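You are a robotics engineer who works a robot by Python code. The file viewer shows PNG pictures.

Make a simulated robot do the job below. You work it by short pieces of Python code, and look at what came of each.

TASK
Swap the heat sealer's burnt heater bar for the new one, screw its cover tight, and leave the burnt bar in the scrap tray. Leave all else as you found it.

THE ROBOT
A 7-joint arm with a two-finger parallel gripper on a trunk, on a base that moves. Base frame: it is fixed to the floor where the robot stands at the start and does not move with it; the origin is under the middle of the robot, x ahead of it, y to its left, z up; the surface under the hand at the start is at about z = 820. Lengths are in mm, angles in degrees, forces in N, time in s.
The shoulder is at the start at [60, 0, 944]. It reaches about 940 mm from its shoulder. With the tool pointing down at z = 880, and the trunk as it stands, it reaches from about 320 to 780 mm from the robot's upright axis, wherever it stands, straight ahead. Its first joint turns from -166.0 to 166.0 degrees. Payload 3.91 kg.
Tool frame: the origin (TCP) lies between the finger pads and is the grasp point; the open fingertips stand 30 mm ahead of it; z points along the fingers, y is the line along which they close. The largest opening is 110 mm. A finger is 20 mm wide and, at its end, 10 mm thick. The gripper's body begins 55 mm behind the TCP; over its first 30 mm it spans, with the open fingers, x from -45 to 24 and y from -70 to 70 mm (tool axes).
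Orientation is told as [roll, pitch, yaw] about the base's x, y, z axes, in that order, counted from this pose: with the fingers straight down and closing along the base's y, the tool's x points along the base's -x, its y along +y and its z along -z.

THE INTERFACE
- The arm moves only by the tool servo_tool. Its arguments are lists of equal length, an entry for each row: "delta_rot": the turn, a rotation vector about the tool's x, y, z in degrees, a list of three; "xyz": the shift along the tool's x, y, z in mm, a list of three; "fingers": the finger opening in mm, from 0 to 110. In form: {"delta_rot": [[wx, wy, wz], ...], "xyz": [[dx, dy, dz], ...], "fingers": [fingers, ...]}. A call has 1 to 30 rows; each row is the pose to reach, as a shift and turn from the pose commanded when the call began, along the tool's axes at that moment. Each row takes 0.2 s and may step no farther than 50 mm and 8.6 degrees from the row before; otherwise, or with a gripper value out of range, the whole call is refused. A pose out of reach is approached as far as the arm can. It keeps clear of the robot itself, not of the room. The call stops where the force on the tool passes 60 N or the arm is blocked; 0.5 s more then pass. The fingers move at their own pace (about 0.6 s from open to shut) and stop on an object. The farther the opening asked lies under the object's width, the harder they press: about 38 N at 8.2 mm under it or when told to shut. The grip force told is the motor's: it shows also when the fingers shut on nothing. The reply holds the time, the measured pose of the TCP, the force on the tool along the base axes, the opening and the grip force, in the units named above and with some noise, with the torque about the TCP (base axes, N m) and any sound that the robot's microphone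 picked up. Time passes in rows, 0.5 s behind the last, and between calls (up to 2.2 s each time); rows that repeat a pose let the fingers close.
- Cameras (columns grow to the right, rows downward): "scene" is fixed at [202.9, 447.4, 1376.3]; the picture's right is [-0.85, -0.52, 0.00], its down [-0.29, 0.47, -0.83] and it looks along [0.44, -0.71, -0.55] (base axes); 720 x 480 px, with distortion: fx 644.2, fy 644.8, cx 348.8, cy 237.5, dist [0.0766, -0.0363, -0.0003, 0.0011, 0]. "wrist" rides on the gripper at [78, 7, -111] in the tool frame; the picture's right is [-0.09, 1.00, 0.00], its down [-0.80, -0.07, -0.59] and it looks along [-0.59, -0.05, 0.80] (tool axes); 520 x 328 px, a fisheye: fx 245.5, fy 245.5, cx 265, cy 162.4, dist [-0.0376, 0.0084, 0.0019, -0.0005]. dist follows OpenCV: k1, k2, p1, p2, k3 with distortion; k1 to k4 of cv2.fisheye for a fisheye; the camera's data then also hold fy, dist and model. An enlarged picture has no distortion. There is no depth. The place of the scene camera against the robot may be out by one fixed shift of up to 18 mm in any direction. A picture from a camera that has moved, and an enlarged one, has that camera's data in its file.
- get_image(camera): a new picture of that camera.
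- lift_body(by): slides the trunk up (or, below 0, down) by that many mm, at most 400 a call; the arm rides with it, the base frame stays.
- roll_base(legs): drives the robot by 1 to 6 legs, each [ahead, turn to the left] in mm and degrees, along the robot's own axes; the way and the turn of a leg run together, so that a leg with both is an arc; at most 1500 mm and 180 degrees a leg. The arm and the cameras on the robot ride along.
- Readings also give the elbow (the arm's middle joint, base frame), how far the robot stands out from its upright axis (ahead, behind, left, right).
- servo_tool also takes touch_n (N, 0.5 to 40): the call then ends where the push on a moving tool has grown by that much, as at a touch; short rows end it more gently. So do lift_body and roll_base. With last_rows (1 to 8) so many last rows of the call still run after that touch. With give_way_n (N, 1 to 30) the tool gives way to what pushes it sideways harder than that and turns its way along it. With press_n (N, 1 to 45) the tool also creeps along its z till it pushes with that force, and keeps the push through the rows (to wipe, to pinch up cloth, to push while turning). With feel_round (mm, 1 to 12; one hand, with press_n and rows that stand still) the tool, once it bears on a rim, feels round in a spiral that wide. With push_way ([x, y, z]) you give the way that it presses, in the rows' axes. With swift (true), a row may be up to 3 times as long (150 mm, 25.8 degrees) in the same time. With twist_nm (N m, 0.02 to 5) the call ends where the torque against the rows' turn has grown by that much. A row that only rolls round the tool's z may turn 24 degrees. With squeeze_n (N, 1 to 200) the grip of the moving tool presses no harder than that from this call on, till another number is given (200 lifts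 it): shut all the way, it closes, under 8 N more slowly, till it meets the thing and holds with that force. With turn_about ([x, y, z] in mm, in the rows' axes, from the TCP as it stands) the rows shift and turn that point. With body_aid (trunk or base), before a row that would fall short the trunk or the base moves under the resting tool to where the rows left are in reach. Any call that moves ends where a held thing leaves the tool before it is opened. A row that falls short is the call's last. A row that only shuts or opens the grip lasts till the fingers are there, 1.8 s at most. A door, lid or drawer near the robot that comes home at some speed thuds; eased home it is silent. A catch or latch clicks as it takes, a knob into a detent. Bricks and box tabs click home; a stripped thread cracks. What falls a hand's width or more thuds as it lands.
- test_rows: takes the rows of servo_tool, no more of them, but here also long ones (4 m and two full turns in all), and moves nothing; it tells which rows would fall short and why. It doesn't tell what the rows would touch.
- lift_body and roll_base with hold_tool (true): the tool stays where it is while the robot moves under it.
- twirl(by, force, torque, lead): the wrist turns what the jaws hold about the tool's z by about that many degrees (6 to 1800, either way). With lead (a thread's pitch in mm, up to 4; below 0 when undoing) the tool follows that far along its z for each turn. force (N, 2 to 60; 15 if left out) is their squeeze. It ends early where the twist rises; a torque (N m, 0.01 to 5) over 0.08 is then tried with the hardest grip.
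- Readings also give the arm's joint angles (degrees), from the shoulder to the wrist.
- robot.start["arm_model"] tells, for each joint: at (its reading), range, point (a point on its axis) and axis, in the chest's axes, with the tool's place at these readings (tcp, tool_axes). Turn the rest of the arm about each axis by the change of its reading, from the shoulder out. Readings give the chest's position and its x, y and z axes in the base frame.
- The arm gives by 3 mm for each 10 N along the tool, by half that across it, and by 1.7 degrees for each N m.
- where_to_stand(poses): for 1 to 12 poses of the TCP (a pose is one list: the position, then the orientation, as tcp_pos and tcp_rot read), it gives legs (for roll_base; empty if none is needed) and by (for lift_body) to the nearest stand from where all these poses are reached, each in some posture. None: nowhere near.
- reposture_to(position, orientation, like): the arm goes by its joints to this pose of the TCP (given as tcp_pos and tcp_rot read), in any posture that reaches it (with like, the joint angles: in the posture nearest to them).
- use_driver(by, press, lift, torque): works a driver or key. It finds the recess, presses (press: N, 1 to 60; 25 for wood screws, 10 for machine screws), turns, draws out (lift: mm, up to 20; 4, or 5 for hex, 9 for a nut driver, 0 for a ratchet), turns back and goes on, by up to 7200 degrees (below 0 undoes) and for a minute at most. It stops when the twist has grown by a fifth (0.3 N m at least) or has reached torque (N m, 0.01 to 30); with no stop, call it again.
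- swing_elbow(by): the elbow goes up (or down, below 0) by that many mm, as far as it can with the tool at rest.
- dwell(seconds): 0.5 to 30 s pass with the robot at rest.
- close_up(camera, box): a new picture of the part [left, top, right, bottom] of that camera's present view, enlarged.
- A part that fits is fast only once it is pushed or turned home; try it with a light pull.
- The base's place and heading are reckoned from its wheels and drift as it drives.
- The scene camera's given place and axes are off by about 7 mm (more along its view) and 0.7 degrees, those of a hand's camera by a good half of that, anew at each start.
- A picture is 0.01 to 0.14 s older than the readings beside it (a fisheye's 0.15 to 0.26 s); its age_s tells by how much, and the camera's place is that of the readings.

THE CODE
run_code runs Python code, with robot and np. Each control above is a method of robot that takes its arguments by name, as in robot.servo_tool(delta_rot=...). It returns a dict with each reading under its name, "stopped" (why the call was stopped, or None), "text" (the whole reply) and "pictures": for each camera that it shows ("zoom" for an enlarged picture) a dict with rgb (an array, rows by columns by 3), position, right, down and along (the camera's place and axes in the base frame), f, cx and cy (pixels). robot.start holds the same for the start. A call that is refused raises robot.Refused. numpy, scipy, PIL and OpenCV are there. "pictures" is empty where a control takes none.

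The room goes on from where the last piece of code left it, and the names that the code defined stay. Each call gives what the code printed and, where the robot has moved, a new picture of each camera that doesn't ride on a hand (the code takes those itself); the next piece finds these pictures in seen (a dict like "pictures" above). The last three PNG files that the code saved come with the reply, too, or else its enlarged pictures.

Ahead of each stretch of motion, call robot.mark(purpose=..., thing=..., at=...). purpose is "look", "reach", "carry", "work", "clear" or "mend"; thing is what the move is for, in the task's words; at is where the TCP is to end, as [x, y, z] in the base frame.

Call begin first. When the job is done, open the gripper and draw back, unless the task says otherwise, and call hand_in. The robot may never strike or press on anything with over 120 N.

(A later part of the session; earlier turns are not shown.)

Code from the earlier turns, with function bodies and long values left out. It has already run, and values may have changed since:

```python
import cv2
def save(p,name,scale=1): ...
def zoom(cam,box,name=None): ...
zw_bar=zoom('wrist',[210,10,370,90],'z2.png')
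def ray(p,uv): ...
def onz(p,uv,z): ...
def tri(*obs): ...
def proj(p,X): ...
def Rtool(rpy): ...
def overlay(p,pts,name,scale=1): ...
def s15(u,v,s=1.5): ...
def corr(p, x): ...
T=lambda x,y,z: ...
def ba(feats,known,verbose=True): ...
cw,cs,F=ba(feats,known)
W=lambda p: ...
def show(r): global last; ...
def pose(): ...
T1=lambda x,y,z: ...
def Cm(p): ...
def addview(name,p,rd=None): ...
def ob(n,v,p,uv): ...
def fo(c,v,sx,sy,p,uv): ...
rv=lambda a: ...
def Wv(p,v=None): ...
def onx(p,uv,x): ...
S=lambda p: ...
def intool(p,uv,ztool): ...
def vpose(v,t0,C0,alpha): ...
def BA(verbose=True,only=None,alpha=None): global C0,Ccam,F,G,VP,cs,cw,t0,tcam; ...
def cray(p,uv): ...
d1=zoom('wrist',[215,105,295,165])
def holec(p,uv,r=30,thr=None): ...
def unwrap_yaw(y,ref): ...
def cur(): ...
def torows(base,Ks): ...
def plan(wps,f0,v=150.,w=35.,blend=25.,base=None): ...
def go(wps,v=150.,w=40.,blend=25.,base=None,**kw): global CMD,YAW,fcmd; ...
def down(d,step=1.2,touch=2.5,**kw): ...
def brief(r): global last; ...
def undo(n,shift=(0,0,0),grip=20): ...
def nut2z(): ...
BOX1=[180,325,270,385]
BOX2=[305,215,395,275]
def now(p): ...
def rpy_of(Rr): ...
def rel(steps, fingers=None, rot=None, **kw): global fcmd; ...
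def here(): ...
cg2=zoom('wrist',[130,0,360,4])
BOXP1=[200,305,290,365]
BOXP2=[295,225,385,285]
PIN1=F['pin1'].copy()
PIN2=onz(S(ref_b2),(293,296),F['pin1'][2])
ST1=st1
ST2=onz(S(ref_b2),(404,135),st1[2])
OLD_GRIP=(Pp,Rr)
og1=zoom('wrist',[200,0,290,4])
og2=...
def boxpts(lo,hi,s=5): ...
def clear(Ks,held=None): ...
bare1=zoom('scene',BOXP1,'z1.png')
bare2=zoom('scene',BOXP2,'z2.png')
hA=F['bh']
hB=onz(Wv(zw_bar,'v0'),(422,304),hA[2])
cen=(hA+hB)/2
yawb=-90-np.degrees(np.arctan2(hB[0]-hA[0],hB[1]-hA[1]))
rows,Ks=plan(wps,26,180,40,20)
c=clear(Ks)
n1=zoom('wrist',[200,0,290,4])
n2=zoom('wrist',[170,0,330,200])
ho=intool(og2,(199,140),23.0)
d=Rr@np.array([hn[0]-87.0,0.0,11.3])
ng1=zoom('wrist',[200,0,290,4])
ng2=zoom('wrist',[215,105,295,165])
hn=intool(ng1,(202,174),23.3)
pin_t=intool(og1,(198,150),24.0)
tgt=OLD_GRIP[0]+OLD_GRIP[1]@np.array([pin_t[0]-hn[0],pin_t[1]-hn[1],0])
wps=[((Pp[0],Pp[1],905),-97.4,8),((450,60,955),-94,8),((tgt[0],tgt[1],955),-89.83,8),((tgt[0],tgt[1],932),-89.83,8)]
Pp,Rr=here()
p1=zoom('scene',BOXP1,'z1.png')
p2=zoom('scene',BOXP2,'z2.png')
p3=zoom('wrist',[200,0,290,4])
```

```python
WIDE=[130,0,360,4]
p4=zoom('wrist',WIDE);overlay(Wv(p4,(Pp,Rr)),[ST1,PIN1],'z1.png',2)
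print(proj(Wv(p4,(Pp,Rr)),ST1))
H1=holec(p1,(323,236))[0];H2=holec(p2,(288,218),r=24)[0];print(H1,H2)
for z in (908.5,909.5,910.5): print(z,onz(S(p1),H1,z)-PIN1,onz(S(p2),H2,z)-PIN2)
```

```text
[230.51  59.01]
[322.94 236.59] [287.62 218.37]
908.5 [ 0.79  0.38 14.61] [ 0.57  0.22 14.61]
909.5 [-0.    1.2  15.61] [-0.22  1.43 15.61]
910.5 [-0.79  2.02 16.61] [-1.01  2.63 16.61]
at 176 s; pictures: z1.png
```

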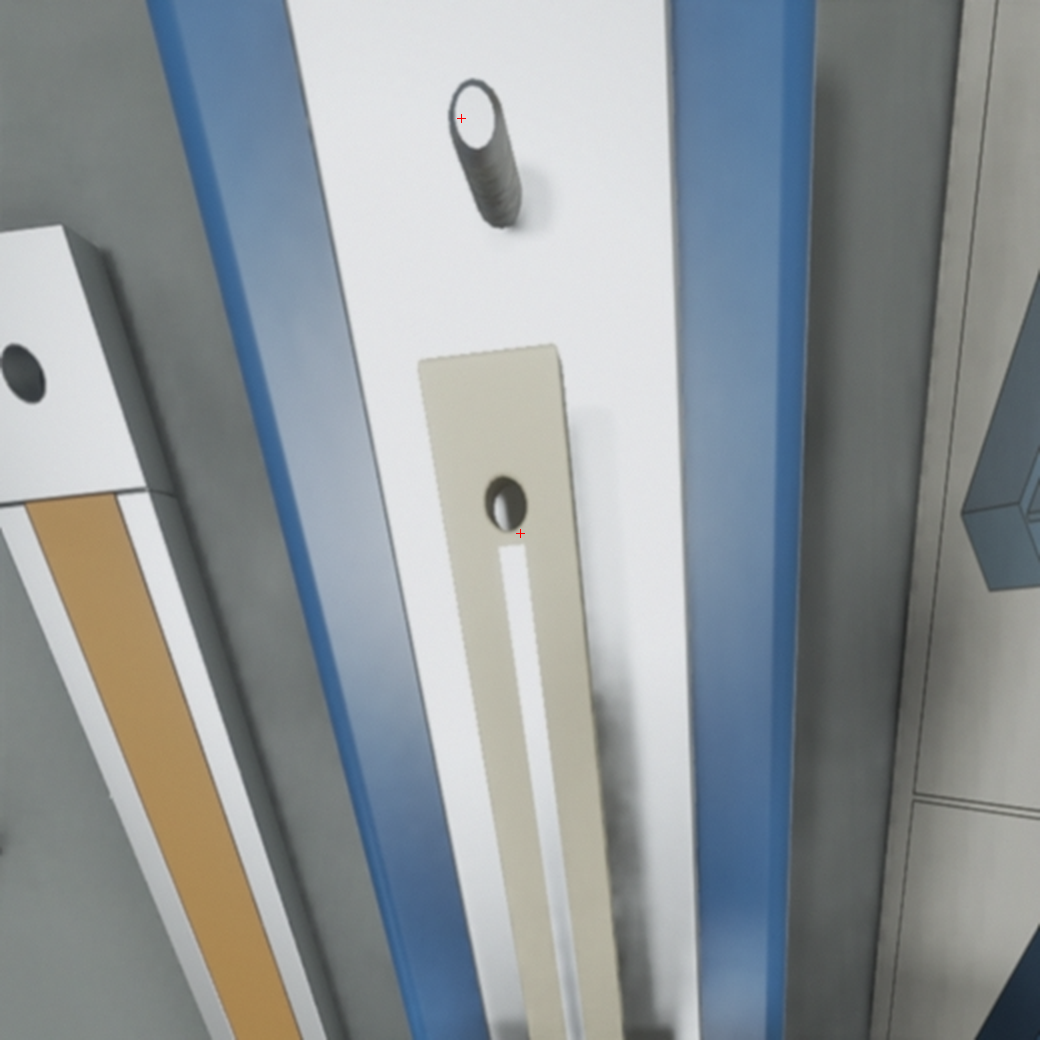

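```python
PIN1=onx(S(bare1),(340,321),560.13);PIN2=onz(S(bare2),(293,296),PIN1[2]);print(PIN1,PIN2,ST1,ST2)
def brightc(p,uv,r=22):
    g=p['rgb'].astype(float).mean(2);u,v=int(round(uv[0])),int(round(uv[1]));s=g[max(v-r,0):v+r+1,u-r:u+r+1];v0=max(v-r,0)
    t=(s[v-v0,r]+s.min())/2;n,l=cv2.connectedComponents((s>t).astype(np.uint8),connectivity=4);m=l==l[v-v0,r];yy,xx=np.nonzero(m);return np.array([xx.mean()+u-r,yy.mean()+v0]),m.sum()
sc=brightc(p4,(237,58));print(sc)
def bar_off(p4,suv,p1,H1,p2,H2,Rr):
    best=None
    for z in np.arange(893,915,0.05):
        st=intool(p4,suv,23.3+z-ST1[2]);hw=ST1+Rr@(hn-st);hs=onz(S(p1),H1,z);e=np.linalg.norm((hw-hs)[:2])
        if best is None or e<best[0]:best=(e,z,hw,hs)
    e,z,hw,hs=best
    zs=np.arange(z-3,z+3,0.02);L=np.linalg.norm(PIN1-PIN2);k=np.argmin([abs(np.linalg.norm(onz(S(p2),H2,zz)-hs)-L) for zz in zs]);h2=onz(S(p2),H2,zs[k])
    print('res',round(e,2),'wrist',hw-PIN1,'scene',hs-PIN1,'far',h2-PIN2);return (hw+hs)/2-PIN1,h2-PIN2+(hw-hs)/2
o1,o2=bar_off(p4,sc[0],p1,H1,p2,H2,Rr)
```

```text
[560.13  71.58 893.35] [ 560.8  -102.57  893.35] [560.03 104.84 904.64] [ 560.75 -135.53  904.64]
(array([236.92,  58.07]), np.int64(501))
res 0.41 wrist [-1.4   2.09 16.91] scene [-1.08  2.34 17.  ] far [-0.81  2.34 16.38]
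at 176 s; pictures: none, as the robot has not moved
```

```python
d=np.array([1.0,-1.9,-4.6])
r=rel([d*0.4,d*0.8,d],rot=[[0,0,-0.05],[0,0,-0.1],[0,0,-0.1]])
def bar_meas():
    global Pp,Rr,p1,p2,p3,p4
    Pp,Rr=here();print(Pp,rpy_of(Rr))
    p1=zoom('scene',BOXP1,'z1.png');p2=zoom('scene',BOXP2,'z2.png');p3=zoom('wrist',[200,0,290,4],'z3.png');p4=zoom('wrist',WIDE)
    def darkest(p,uv,r=16):
        g=cv2.GaussianBlur(p['rgb'].astype(float).mean(2),(0,0),4);u,v=int(uv[0]),int(uv[1]);s=g[v-r:v+r+1,u-r:u+r+1];j,i=np.unravel_index(s.argmin(),s.shape);return (u-r+i,v-r+j)
    a=holec(p1,darkest(p1,proj(S(p1),Pp+Rr@hn)))[0];a=holec(p1,a)
    b=holec(p2,darkest(p2,proj(S(p2),Pp+Rr@(hn-[174,0,0]))),r=24)[0];b=holec(p2,b,r=24)
    uv=proj(Wv(p4,(Pp,Rr)),ST1)+[4,0];s=brightc(p4,uv);s=brightc(p4,s[0]);print(a,b,s)
    return bar_off(p4,s[0],p1,a[0],p2,b[0],Rr)
o1,o2=bar_meas()
```

```text
None 176.6 [561.3, -14.6, 928.1] [0.0, 0.2, -90.0] F [-0.4, 0.1, -0.1] T [0.0, 0.0, -0.01] op 15.2 33.3 elbow [241.5, -31.1, 1280.7] []
[560.95 -14.46 927.4 ] [ -0.03   0.19 -89.93]
(array([318.68, 254.22]), np.int64(766)) (array([280.2 , 237.63]), np.int64(472)) (array([220.48,  40.24]), np.int64(548))
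res 0.15 wrist [ 0.97  1.17 12.05] scene [ 1.07  1.28 12.15] far [ 1.32  1.28 11.37]
at 177 s; pictures: scene, z1.png, z2.png, z3.png
```

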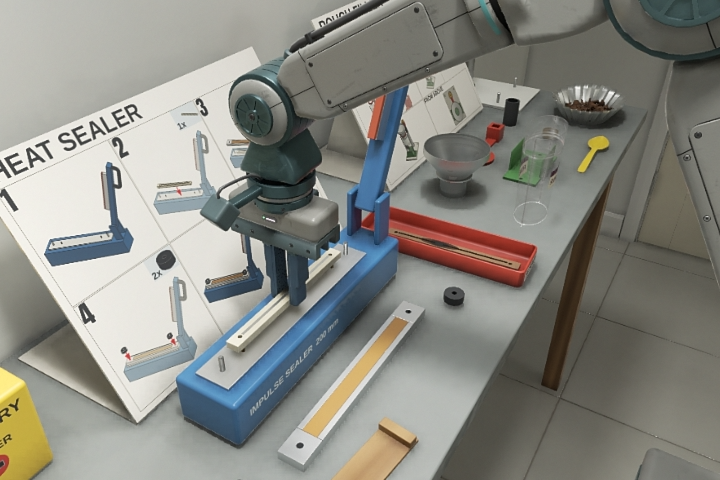

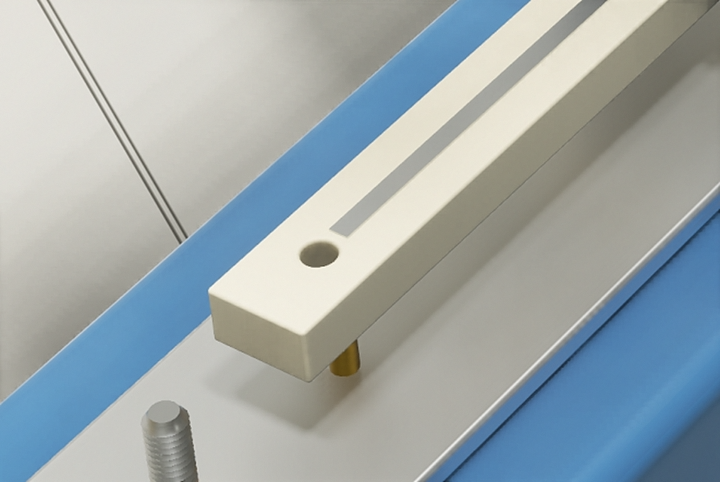

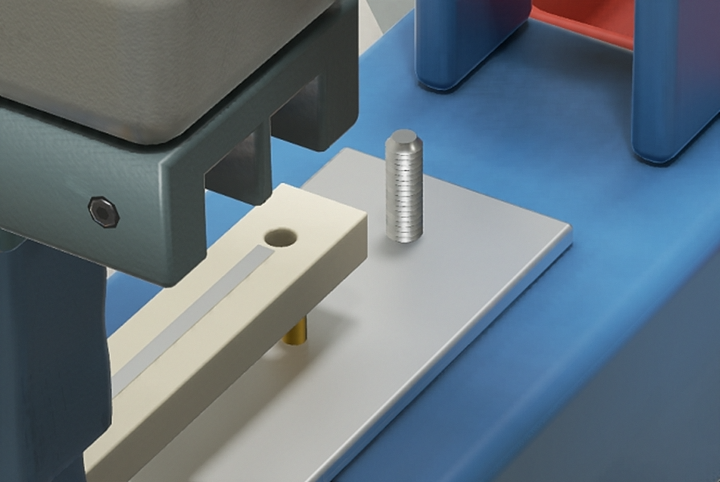

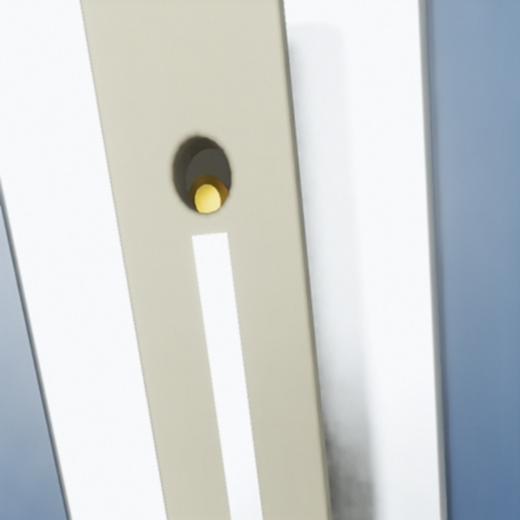

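```python
print(intool(p3,(208,198),23.3+12.1)-hn)
dx,dy=-0.65,-1.0
steps=[[dx,dy,-0.4],[dx,dy,-1.4],[dx,dy,-2.6],[dx,dy,-4],[dx,dy,-5.5],[dx,dy,-7],[dx,dy,-8.5],[dx,dy,-10],[dx,dy,-11],[dx,dy,-12],[dx,dy,-13],[dx,dy,-14]]
r=rel(steps,rot=[[-0.15,0,-0.05]]*len(steps),touch_n=5)
Pp,Rr=here();print(Pp,rpy_of(Rr))
p1=zoom('scene',BOXP1,'z1.png');p2=zoom('scene',BOXP2,'z2.png');p3=zoom('wrist',[200,0,290,4],'z3.png')
```

```text
[-0.66 -1.09 12.1 ]
stopped in row 12: the force on the tool changed by as much as was asked; the commanded pose now lies on the row's line, as far along as the tool got 179.5 [559.7, -15.0, 917.4] [0.1, 0.0, -89.9] F [0.6, 2.0, 0.5] T [-0.03, 0.01, 0.04] op 15.2 33.1 elbow [244.6, -32.1, 1277.8] []
[559.72 -15.04 917.11] [  0.14   0.01 -89.87]
at 180 s; pictures: scene, z1.png, z2.png, z3.png
```

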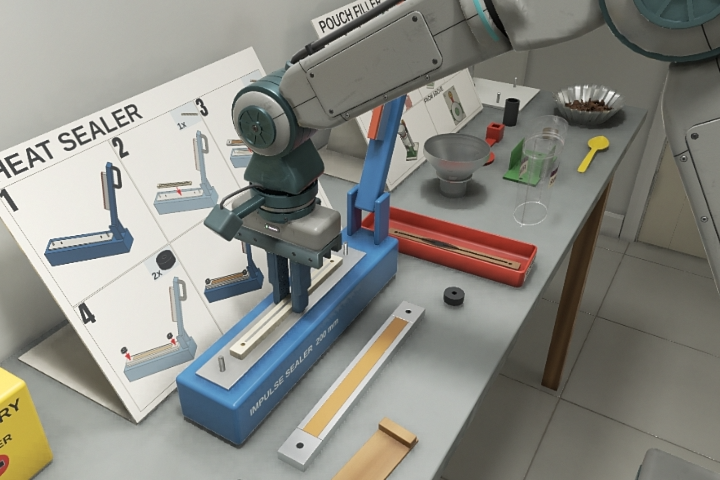

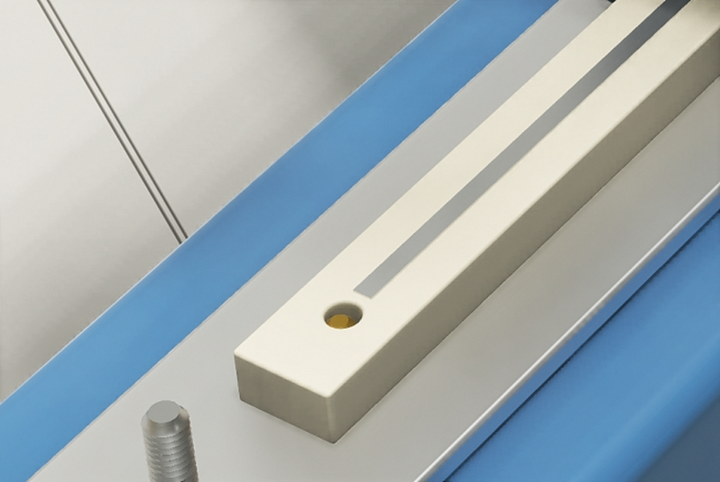

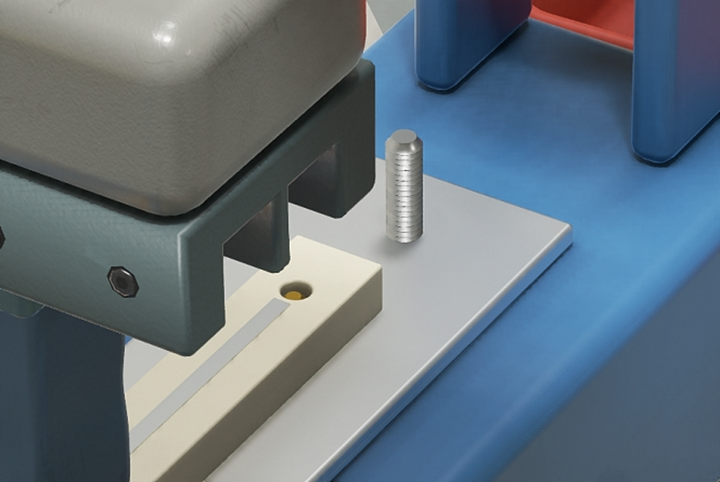

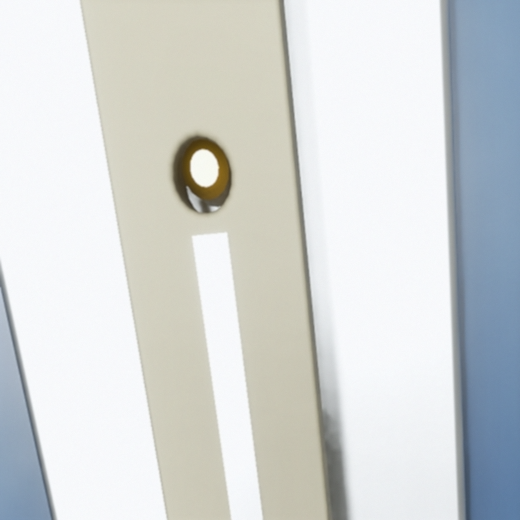

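```python
robot.mark(purpose='clear',thing='new heater bar',at=[560,-15,950])
r=rel([[0,0,0]],fingers=27)
robot.mark(purpose='reach',thing='cover',at=[466,-14,852])
r=go([((560,-15,950),-89.9,30),((466,-14,950),-89.9,44),((466,-14,857),-89.9,44)],v=140,blend=22,base=(Pp-[0,0.3,0.3],rpy_of(Rr)))
Pp,Rr=here();print(Pp,rpy_of(Rr))
q1=zoom('wrist',WIDE);save(q1,'z1.png',1)
p1=zoom('scene',BOXP1,'z2.png')
```

```text
None 180.1 [559.8, -15.5, 917.7] [0.1, 0.0, -89.9] F [-0.3, -0.6, -1.0] T [0.0, 0.02, 0.0] op 26.8 0.0 elbow [244.6, -32.1, 1277.8] []
{'stopped': None, 'time_s': 182.6, 'tcp_pos': [466.7, -14.1, 857.7], 'tcp_rot': [-0.2, -0.2, -90.0], 'force': [0.3, 0.1, 0.0], 'wrist_torque': [-0.01, -0.05, 0.02], 'opening': 43.9, 'grip_force': 0.1, 'joint angles': [11.8, 17.1, 11.2, 121.3, -5.2, 42.1, 92.8], "joints allow a turn about the tool's z of": [140.0, -320.0]}
[466.56 -14.18 857.31] [ -0.11  -0.2  -90.01]
at 183 s; pictures: scene, z1.png, z2.png
```

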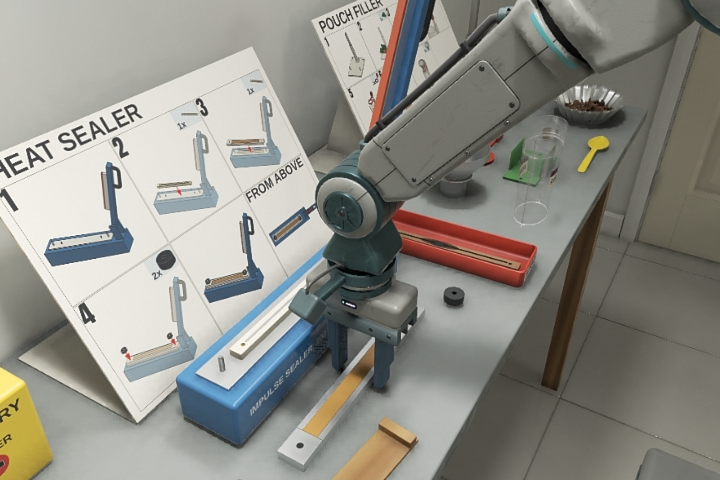

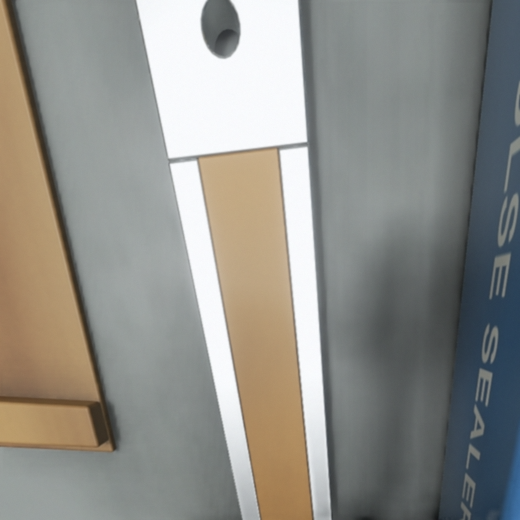

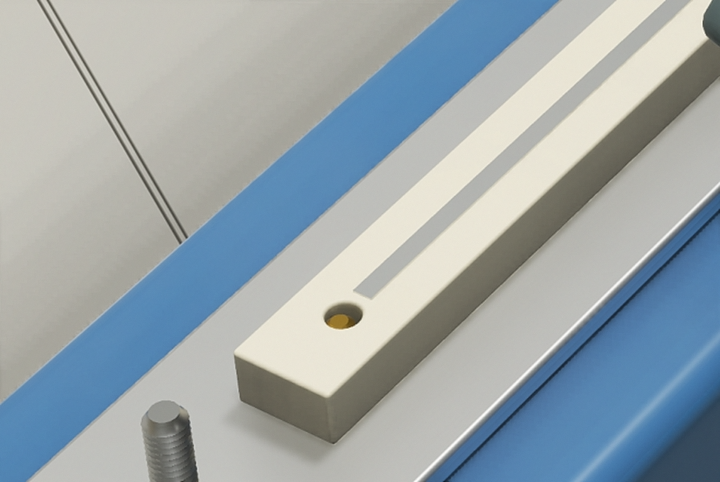

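```python
hc=intool(q1,(220.5,27),24.8);print(hc,intool(cg2,(221,19),19.0))
d=Rr@np.array([hc[0]-119,hc[1]*0.6,4.6])
r=rel([d*0.6,d,d],fingers=[41,38,22],rot=[[0.06,0.1,0.05],[0.1,0.2,0.1],[0.1,0.2,0.1]])
Pp,Rr=here();print(Pp,rpy_of(Rr))
q2=zoom('wrist',WIDE);save(q2,'z1.png',2)
q3=zoom('wrist',[100,0,390,4]);save(q3,'z2.png',2)
```

```text
[120.63  -0.79  24.8 ] [119.52   0.18  19.  ]
None 183.8 [466.8, -12.3, 853.2] [-0.4, 0.4, -90.0] F [-0.8, 0.1, -0.4] T [-0.02, -0.01, -0.02] op 31.2 33.6 elbow [206.5, -22.0, 1293.1] []
[466.59 -12.45 852.64] [ -0.36   0.35 -89.95]
at 184 s; pictures: scene, z1.png, z2.png
```

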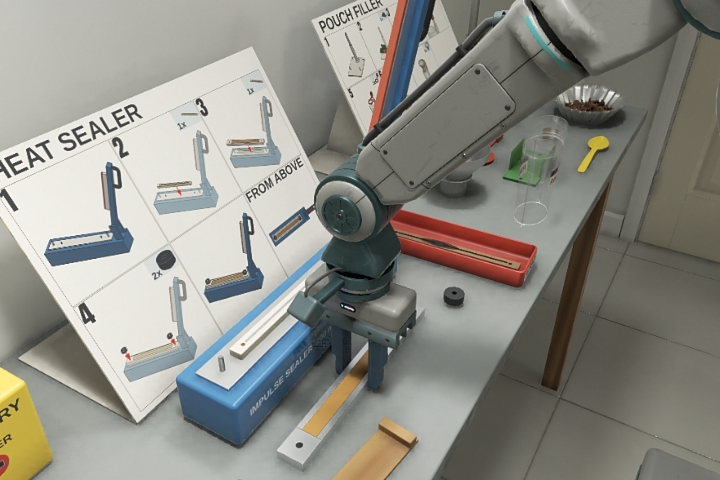

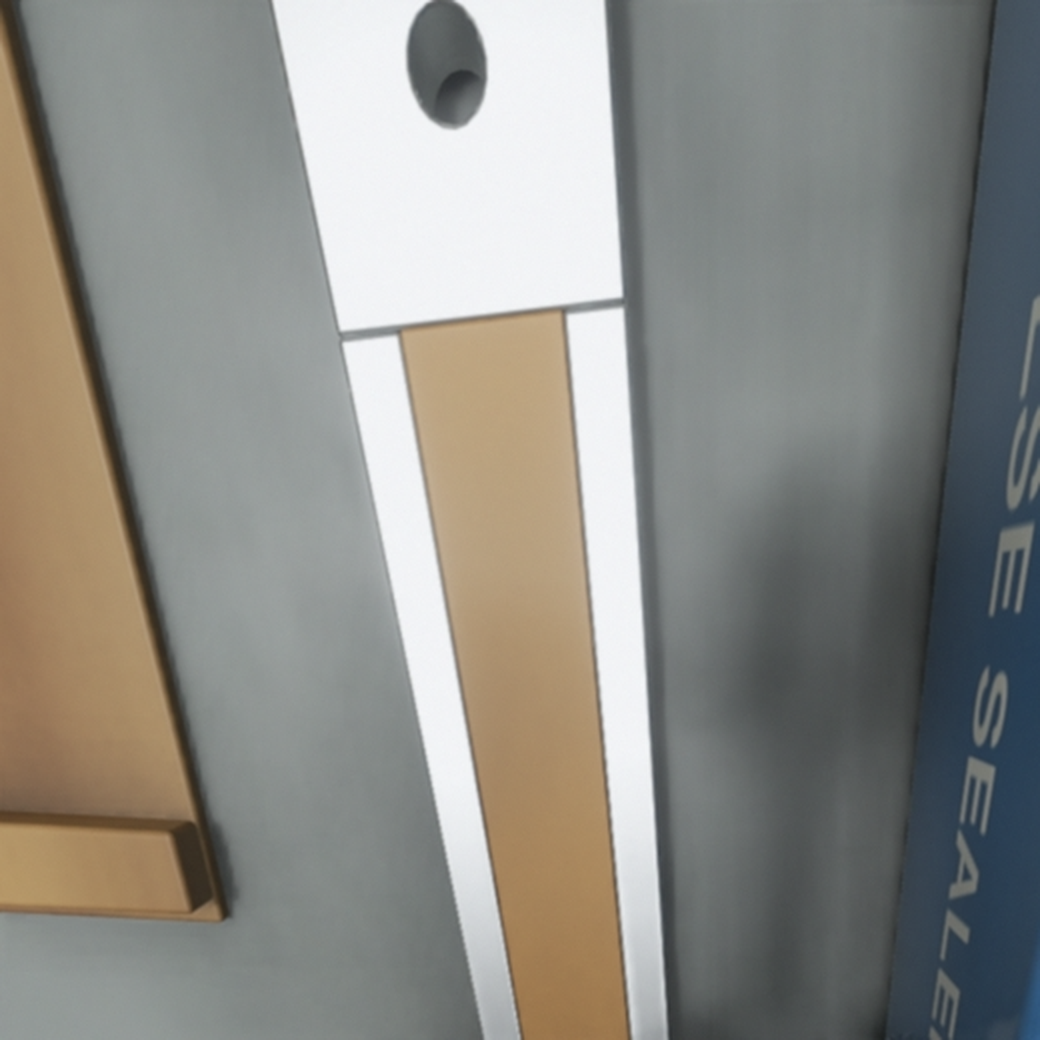

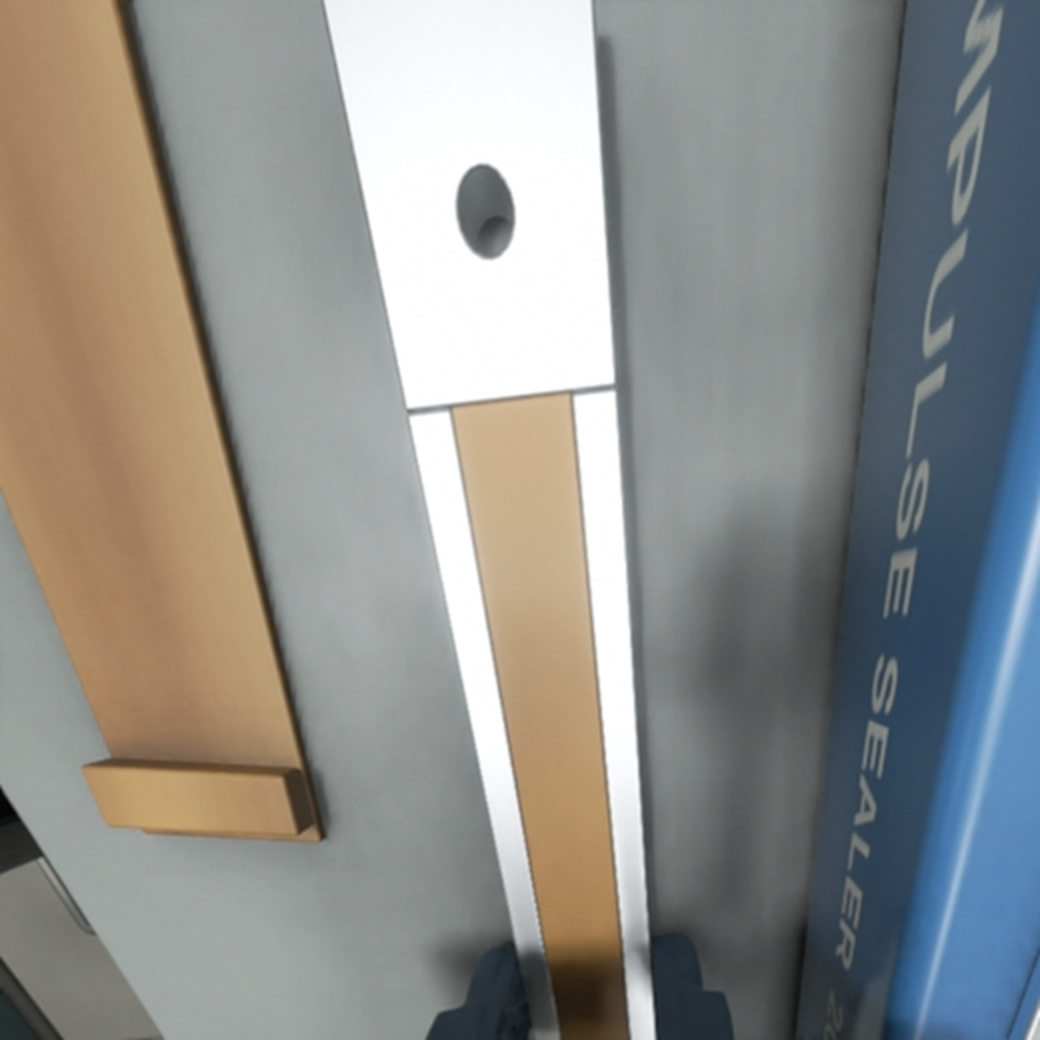

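```python
hc=intool(q2,(223,32),20.2);print(hc)
ori=[0,0.25,-89.83];tg=ST1-Rtool(ori)@hc;print(tg)
robot.mark(purpose='carry',thing='cover',at=[float(tg[0]),float(tg[1]),918])
r=go([((466.6,-12.6,956),ori,22),((tg[0],tg[1],956),ori,22),((tg[0],tg[1],942),ori,22)],v=110,blend=35,base=(Pp,rpy_of(Rr)*[0.5,0.8,1]))
Pp,Rr=here();print(Pp,rpy_of(Rr))
BC1=[175,315,265,375];BC2=[305,205,395,265];WW=[100,0,390,4]
p1=zoom('scene',BC1,'z1.png');p2=zoom('scene',BC2,'z2.png');p4=zoom('wrist',WW);overlay(Wv(p4,(Pp,Rr)),[ST1,F['pl']],'z3.png',2)
```

```text
[118.44   0.09  20.2 ]
[560.29 -13.68 924.32]
{'stopped': None, 'time_s': 186.6, 'tcp_pos': [561.8, -13.2, 941.9], 'tcp_rot': [-0.3, -0.1, -90.0], 'force': [-1.1, -0.4, -0.6], 'wrist_torque': [-0.02, 0.0, -0.02], 'opening': 31.2, 'grip_force': 33.4, 'joint angles': [11.6, 22.5, 13.1, 96.7, -5.8, 61.7, 93.4], "joints allow a turn about the tool's z of": [90.0, -310.0]}
[561.51 -13.2  942.76] [ -0.33  -0.13 -90.01]
at 187 s; pictures: scene, z1.png, z2.png, z3.png
```

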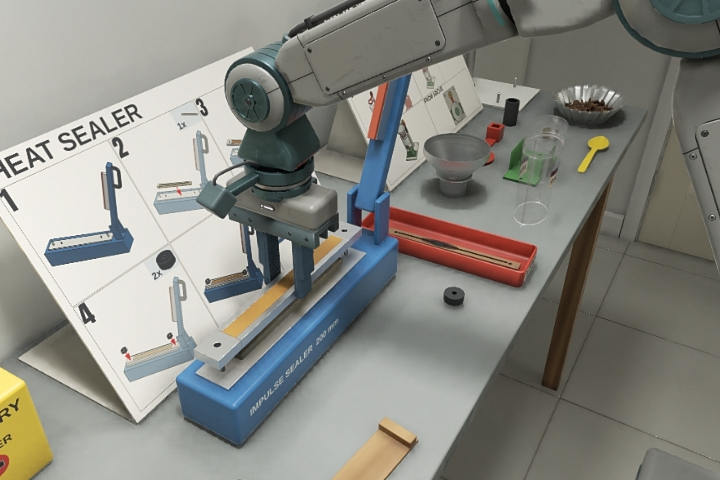

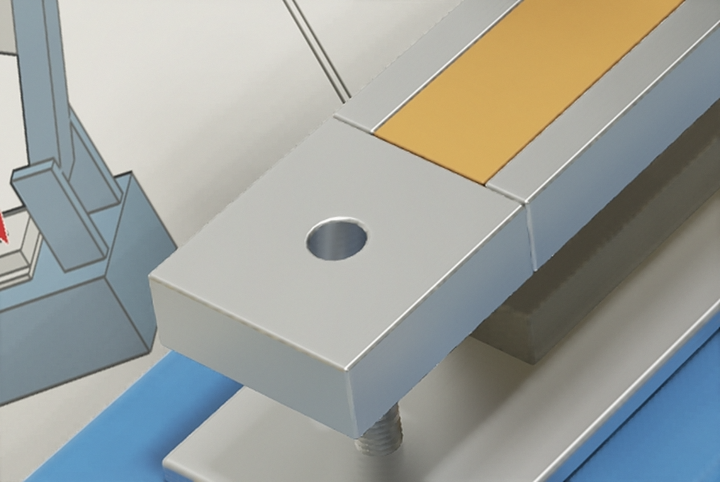

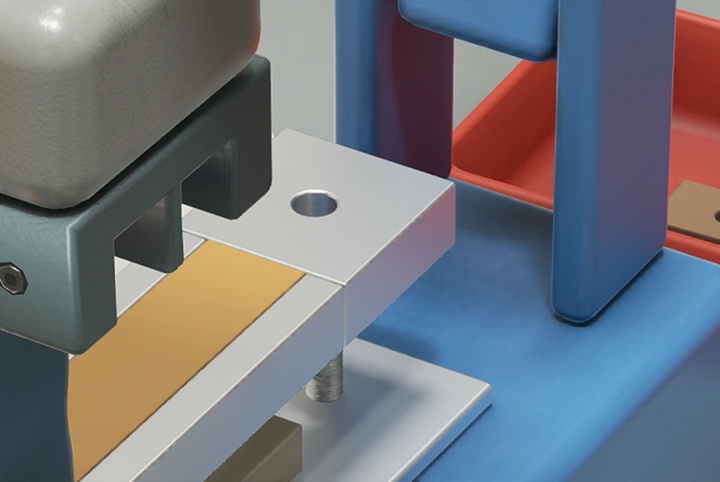

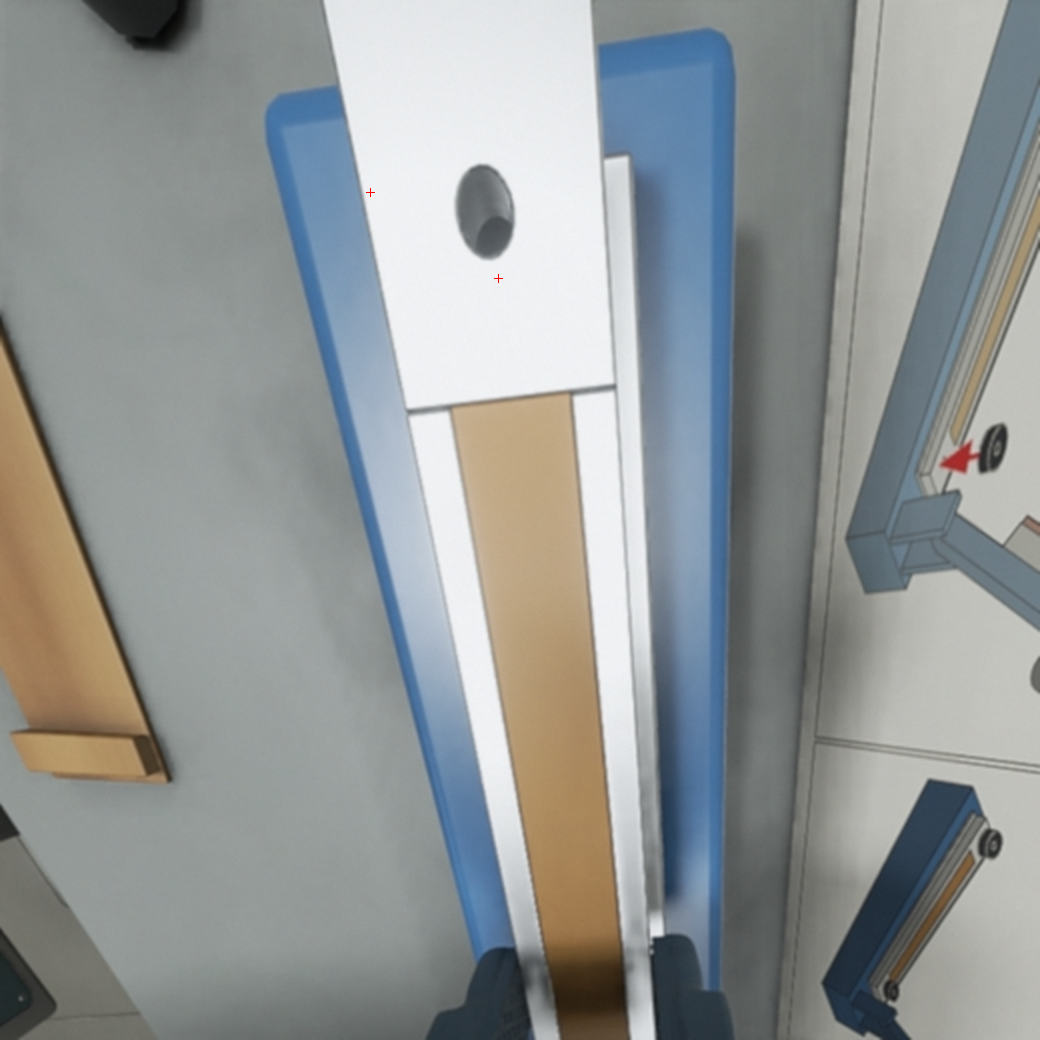

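```python
PLF=onz(Wv(d1,'v3'),s15(40,41),885.0);print(PLF)
PLF=(PLF+np.array([581.56,121.55,885]))/2
def cov_off(p4,cuv,p1,H1,p2,H2,Rr):
    best=None
    for z in np.arange(895,930,0.05):
        st=intool(p4,cuv,20.2+z-PLF[2]);hw=PLF+Rr@(hc-st);hs=onz(S(p1),H1,z);e=np.linalg.norm((hw-hs)[:2])
        if best is None or e<best[0]:best=(e,z,hw,hs)
    e,z,hw,hs=best
    zs=np.arange(z-4,z+4,0.02);L=np.linalg.norm(ST1-ST2);k=np.argmin([abs(np.linalg.norm(onz(S(p2),H2,zz)-hs)-L) for zz in zs]);h2=onz(S(p2),H2,zs[k])
    print('res',round(e,2),'wrist',hw-ST1,'scene',hs-ST1,'far',h2-ST2)
cov_off(p4,s15(631,151.5,2),p1,(337,238),p2,(313.5,203),Rr)
print('by readings',Pp+Rr@hc-ST1,Pp+Rr@(hc-[240.3,0,0])-ST2)
```

```text
[581.85 122.06 885.  ]
res 0.35 wrist [ 1.32  1.03 16.17] scene [ 1.02  0.85 16.01] far [ 1.34  0.86 17.35]
by readings [ 1.47  0.35 17.65] [ 0.72  0.42 18.21]
at 187 s; pictures: none, as the robot has not moved
```

```python
dx,dy=-1.0,-0.75
zs=[-0.8,-2,-3.2,-4.5,-6,-8,-11,-14,-17,-19.5,-21.5,-23,-24.2,-25.4,-26.6,-27.8]
r=rel([[dx,dy,z] for z in zs],rot=[[0.25,-0.25,0.03]]*len(zs),touch_n=6)
Pp,Rr=here();print(Pp,rpy_of(Rr))
p1=zoom('scene',BOX1,'z1.png');p2=zoom('scene',BOX2,'z2.png')
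```

```text
stopped in row 15: the force on the tool changed by as much as was asked; the commanded pose now lies on the row's line, as far along as the tool got 190.1 [560.7, -13.6, 918.2] [0.0, 0.2, -90.0] F [0.5, 0.5, 0.9] T [0.02, 0.05, 0.0] op 31.2 34.0 elbow [242.0, -28.0, 1277.9] []
[559.83 -13.68 919.  ] [  0.06   0.23 -90.05]
at 190 s; pictures: scene, z1.png, z2.png
```

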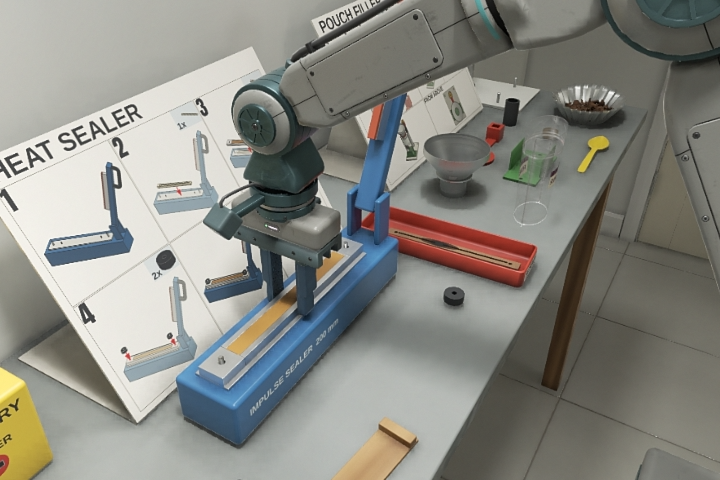

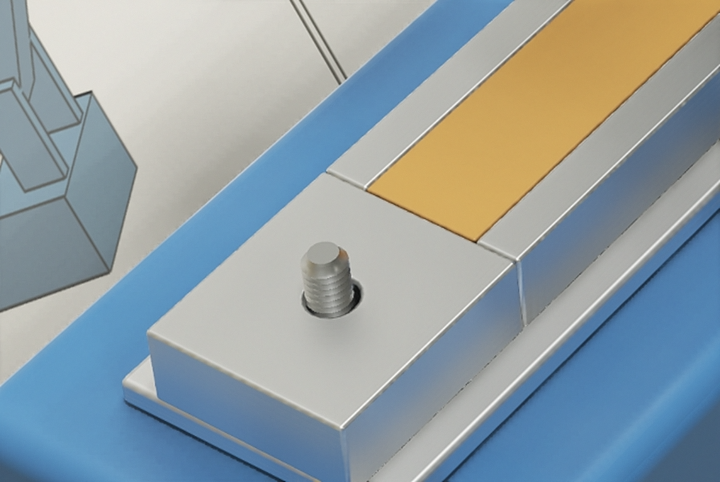

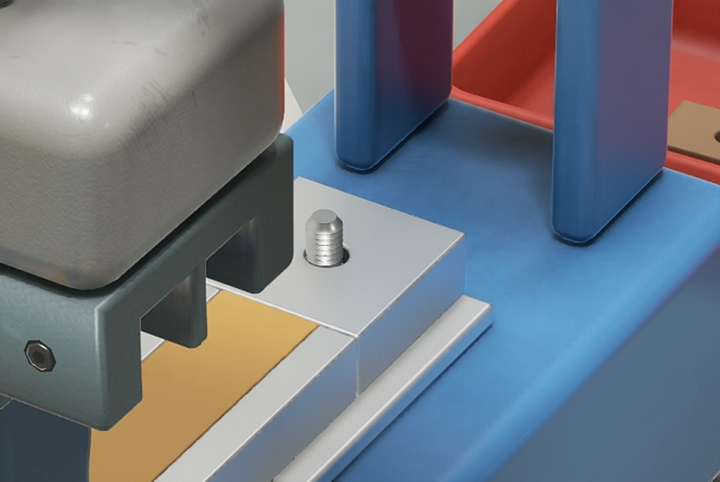

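```python
BN=[425,275,485,315];pn=zoom('scene',BN);hh=holec(pn,proj(S(pn),[431.4,-196.8,834]),r=45);N2=onz(S(pn),hh[0],834);print(hh,N2)
robot.mark(purpose='clear',thing='cover',at=[560,-14,950])
r=rel([[0,0,0]],fingers=43)
robot.mark(purpose='reach',thing='far thumb nut of the cover',at=[431,-196.5,853.5])
r=go([((560,-14,955),-89.9,43),((470,-130,945),-80,38),((431,-196.5,905),-74.6,38),((431,-196.5,860),-74.6,38)],v=160,blend=20,base=(Pp,rpy_of(Rr)))
Pp,Rr=here();print(Pp,rpy_of(Rr))
NB=[215,105,295,165]
u1=zoom('wrist',NB);save(u1,'z1.png',1.5)
p1=zoom('scene',BOX1,'z2.png');p2=zoom('scene',BOX2,'z3.png')
```

```text
(array([351.33, 215.49]), np.int64(1811)) [ 431.61 -196.77  834.  ]
None 190.7 [560.8, -13.5, 918.1] [0.0, 0.2, -90.0] F [0.4, 0.7, 0.3] T [-0.03, 0.03, 0.0] op 43.4 0.0 elbow [242.0, -28.0, 1277.9] []
{'stopped': None, 'time_s': 193.4, 'tcp_pos': [431.7, -198.8, 859.0], 'tcp_rot': [0.0, 0.3, -74.5], 'force': [0.3, 0.1, -0.2], 'wrist_torque': [0.0, 0.02, 0.02], 'opening': 37.3, 'grip_force': 0.0, 'joint angles': [32.9, 18.3, 5.4, 118.7, -2.2, 43.2, 48.4], "joints allow a turn about the tool's z of": [180.0, -280.0]}
[ 431.13 -198.25  858.82] [  0.04   0.26 -74.49]
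at 193 s; pictures: scene, z1.png, z2.png, z3.png
```

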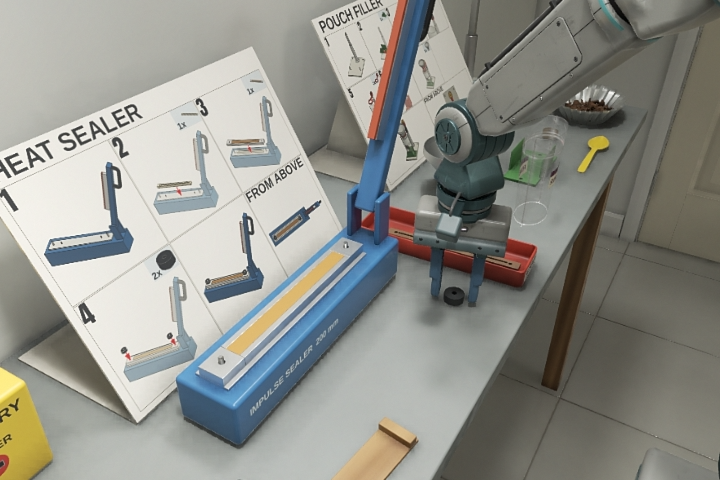

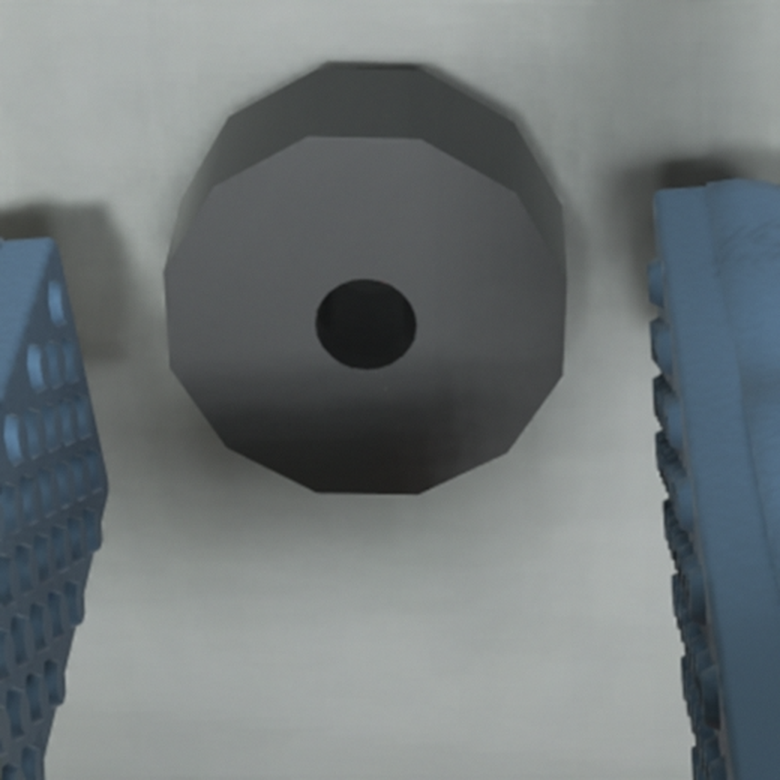

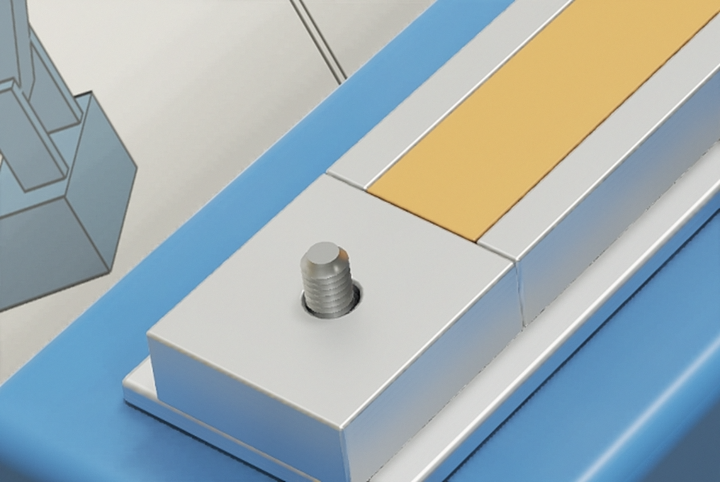

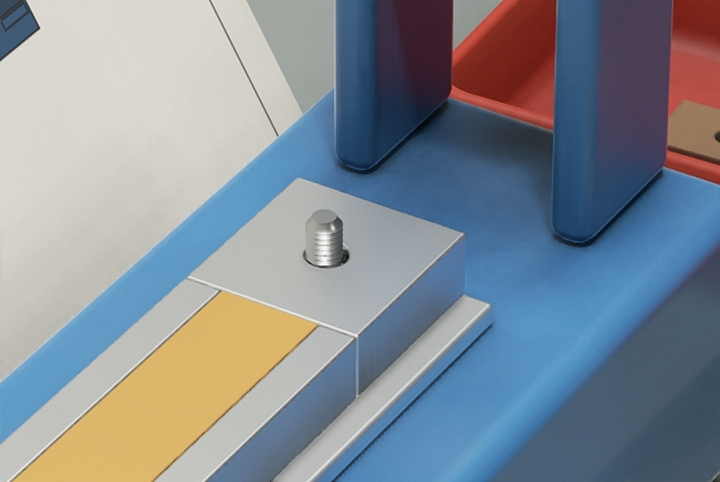

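```python
vs=[(165,270),(170,368),(226,447),(318,491),(420,493),(508,453),(564,374),(567,280),(516,192),(420,139),(308,136),(214,185)]
V=np.array([intool(u1,s15(*uv),24.8) for uv in vs]);c=V.mean(0);dv=V-c
angs=np.degrees(np.arctan2(dv[:,1],dv[:,0]));da=((angs-15+15)%30-15).mean()
print(c,np.hypot(dv[:,0],dv[:,1]).mean(),da,intool(u1,s15(366,324),24.8))
d=Rr@np.array([c[0]*0.9,c[1]*0.9,5.2]);print(d)
rot=Rr@np.array([0,0,da])+[-0.2,0,0]
r=rel([d*0.6,d,d],fingers=[36,33,19],rot=[rot*0.6,rot,rot])
Pp,Rr=here();print(Pp,rpy_of(Rr))
u2=zoom('wrist',NB);save(u2,'z1.png',1.5)
hh=holec(u2,(243,283),r=55);print(hh,intool(u2,hh[0],Pp[2]-834))
```

```text
[ 4.49  0.5  24.8 ] 13.27247840772178 5.949991228252501 [ 4.48  0.46 24.8 ]
[-0.65  4.04 -5.18]
None 195.1 [430.2, -193.3, 854.2] [0.1, -0.3, -80.3] F [0.7, -0.5, 0.4] T [-0.02, -0.01, -0.01] op 25.0 22.5 elbow [194.5, -78.6, 1294.0] []
[ 430.53 -193.52  854.26] [  0.19  -0.3  -80.29]
(array([244.94, 299.82]), np.int64(3234)) [-2.2   0.02 20.26]
at 195 s; pictures: scene, z1.png
```

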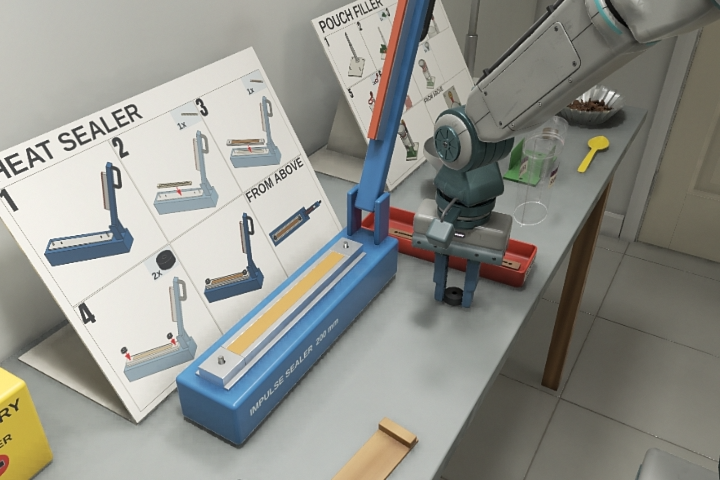

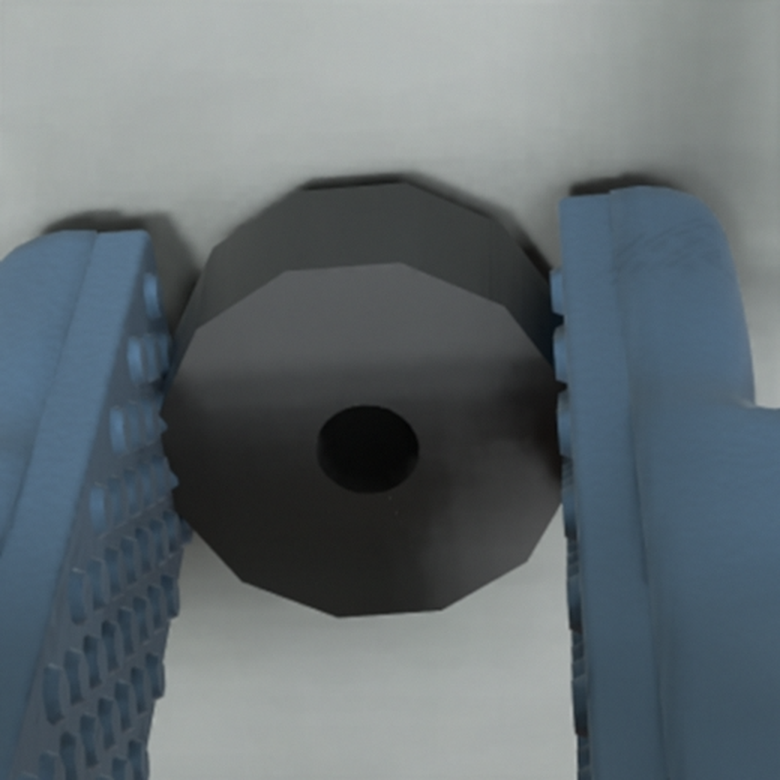

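```python
NZ=20.0;hnut=intool(u2,hh[0],NZ)
tg=ST2-Rtool([0,0,-45])@hnut;print(hnut,tg)
robot.mark(purpose='carry',thing='far thumb nut of the cover',at=[float(tg[0]),float(tg[1]),936.5])
wps=[((431,-193,905),-76,19),((470,-140,962),-62,19),((tg[0],tg[1]+2,962),-48,19),((tg[0],tg[1],942.5),-45,19)]
base=(Pp,np.array([0,0,rpy_of(Rr)[2]]))
rows,Ks=plan(wps,19,130,40,20,base);print(clear(Ks))
r=go(wps,130,40,20,base)
Pp,Rr=here();print(Pp,rpy_of(Rr))
NS2=[315,215,390,265]
p2=zoom('scene',NS2,'z1.png');u3=zoom('wrist',[195,75,315,175]);overlay(Wv(u3,(Pp,Rr)),[F['pl2'],F['seam2'],F['seam2f']],'z2.png',2)
```

```text
[-2.04  0.05 20.  ] [ 559.27 -134.12  924.64]
[[32. 30. 29. 34. 45. 41. 31. 18. 14. 15. 14.]]
{'stopped': None, 'time_s': 197.9, 'tcp_pos': [558.3, -133.2, 944.0], 'tcp_rot': [-0.3, -0.2, -45.1], 'force': [0.5, -0.4, -0.1], 'wrist_torque': [0.01, 0.02, 0.0], 'opening': 25.0, 'grip_force': 22.8, 'joint angles': [26.2, 24.5, 15.1, 94.0, -7.5, 62.4, 36.2], "joints allow a turn about the tool's z of": [150.0, -250.0]}
[ 558.13 -132.99  943.62] [ -0.29  -0.23 -45.12]
at 198 s; pictures: scene, z1.png, z2.png
```

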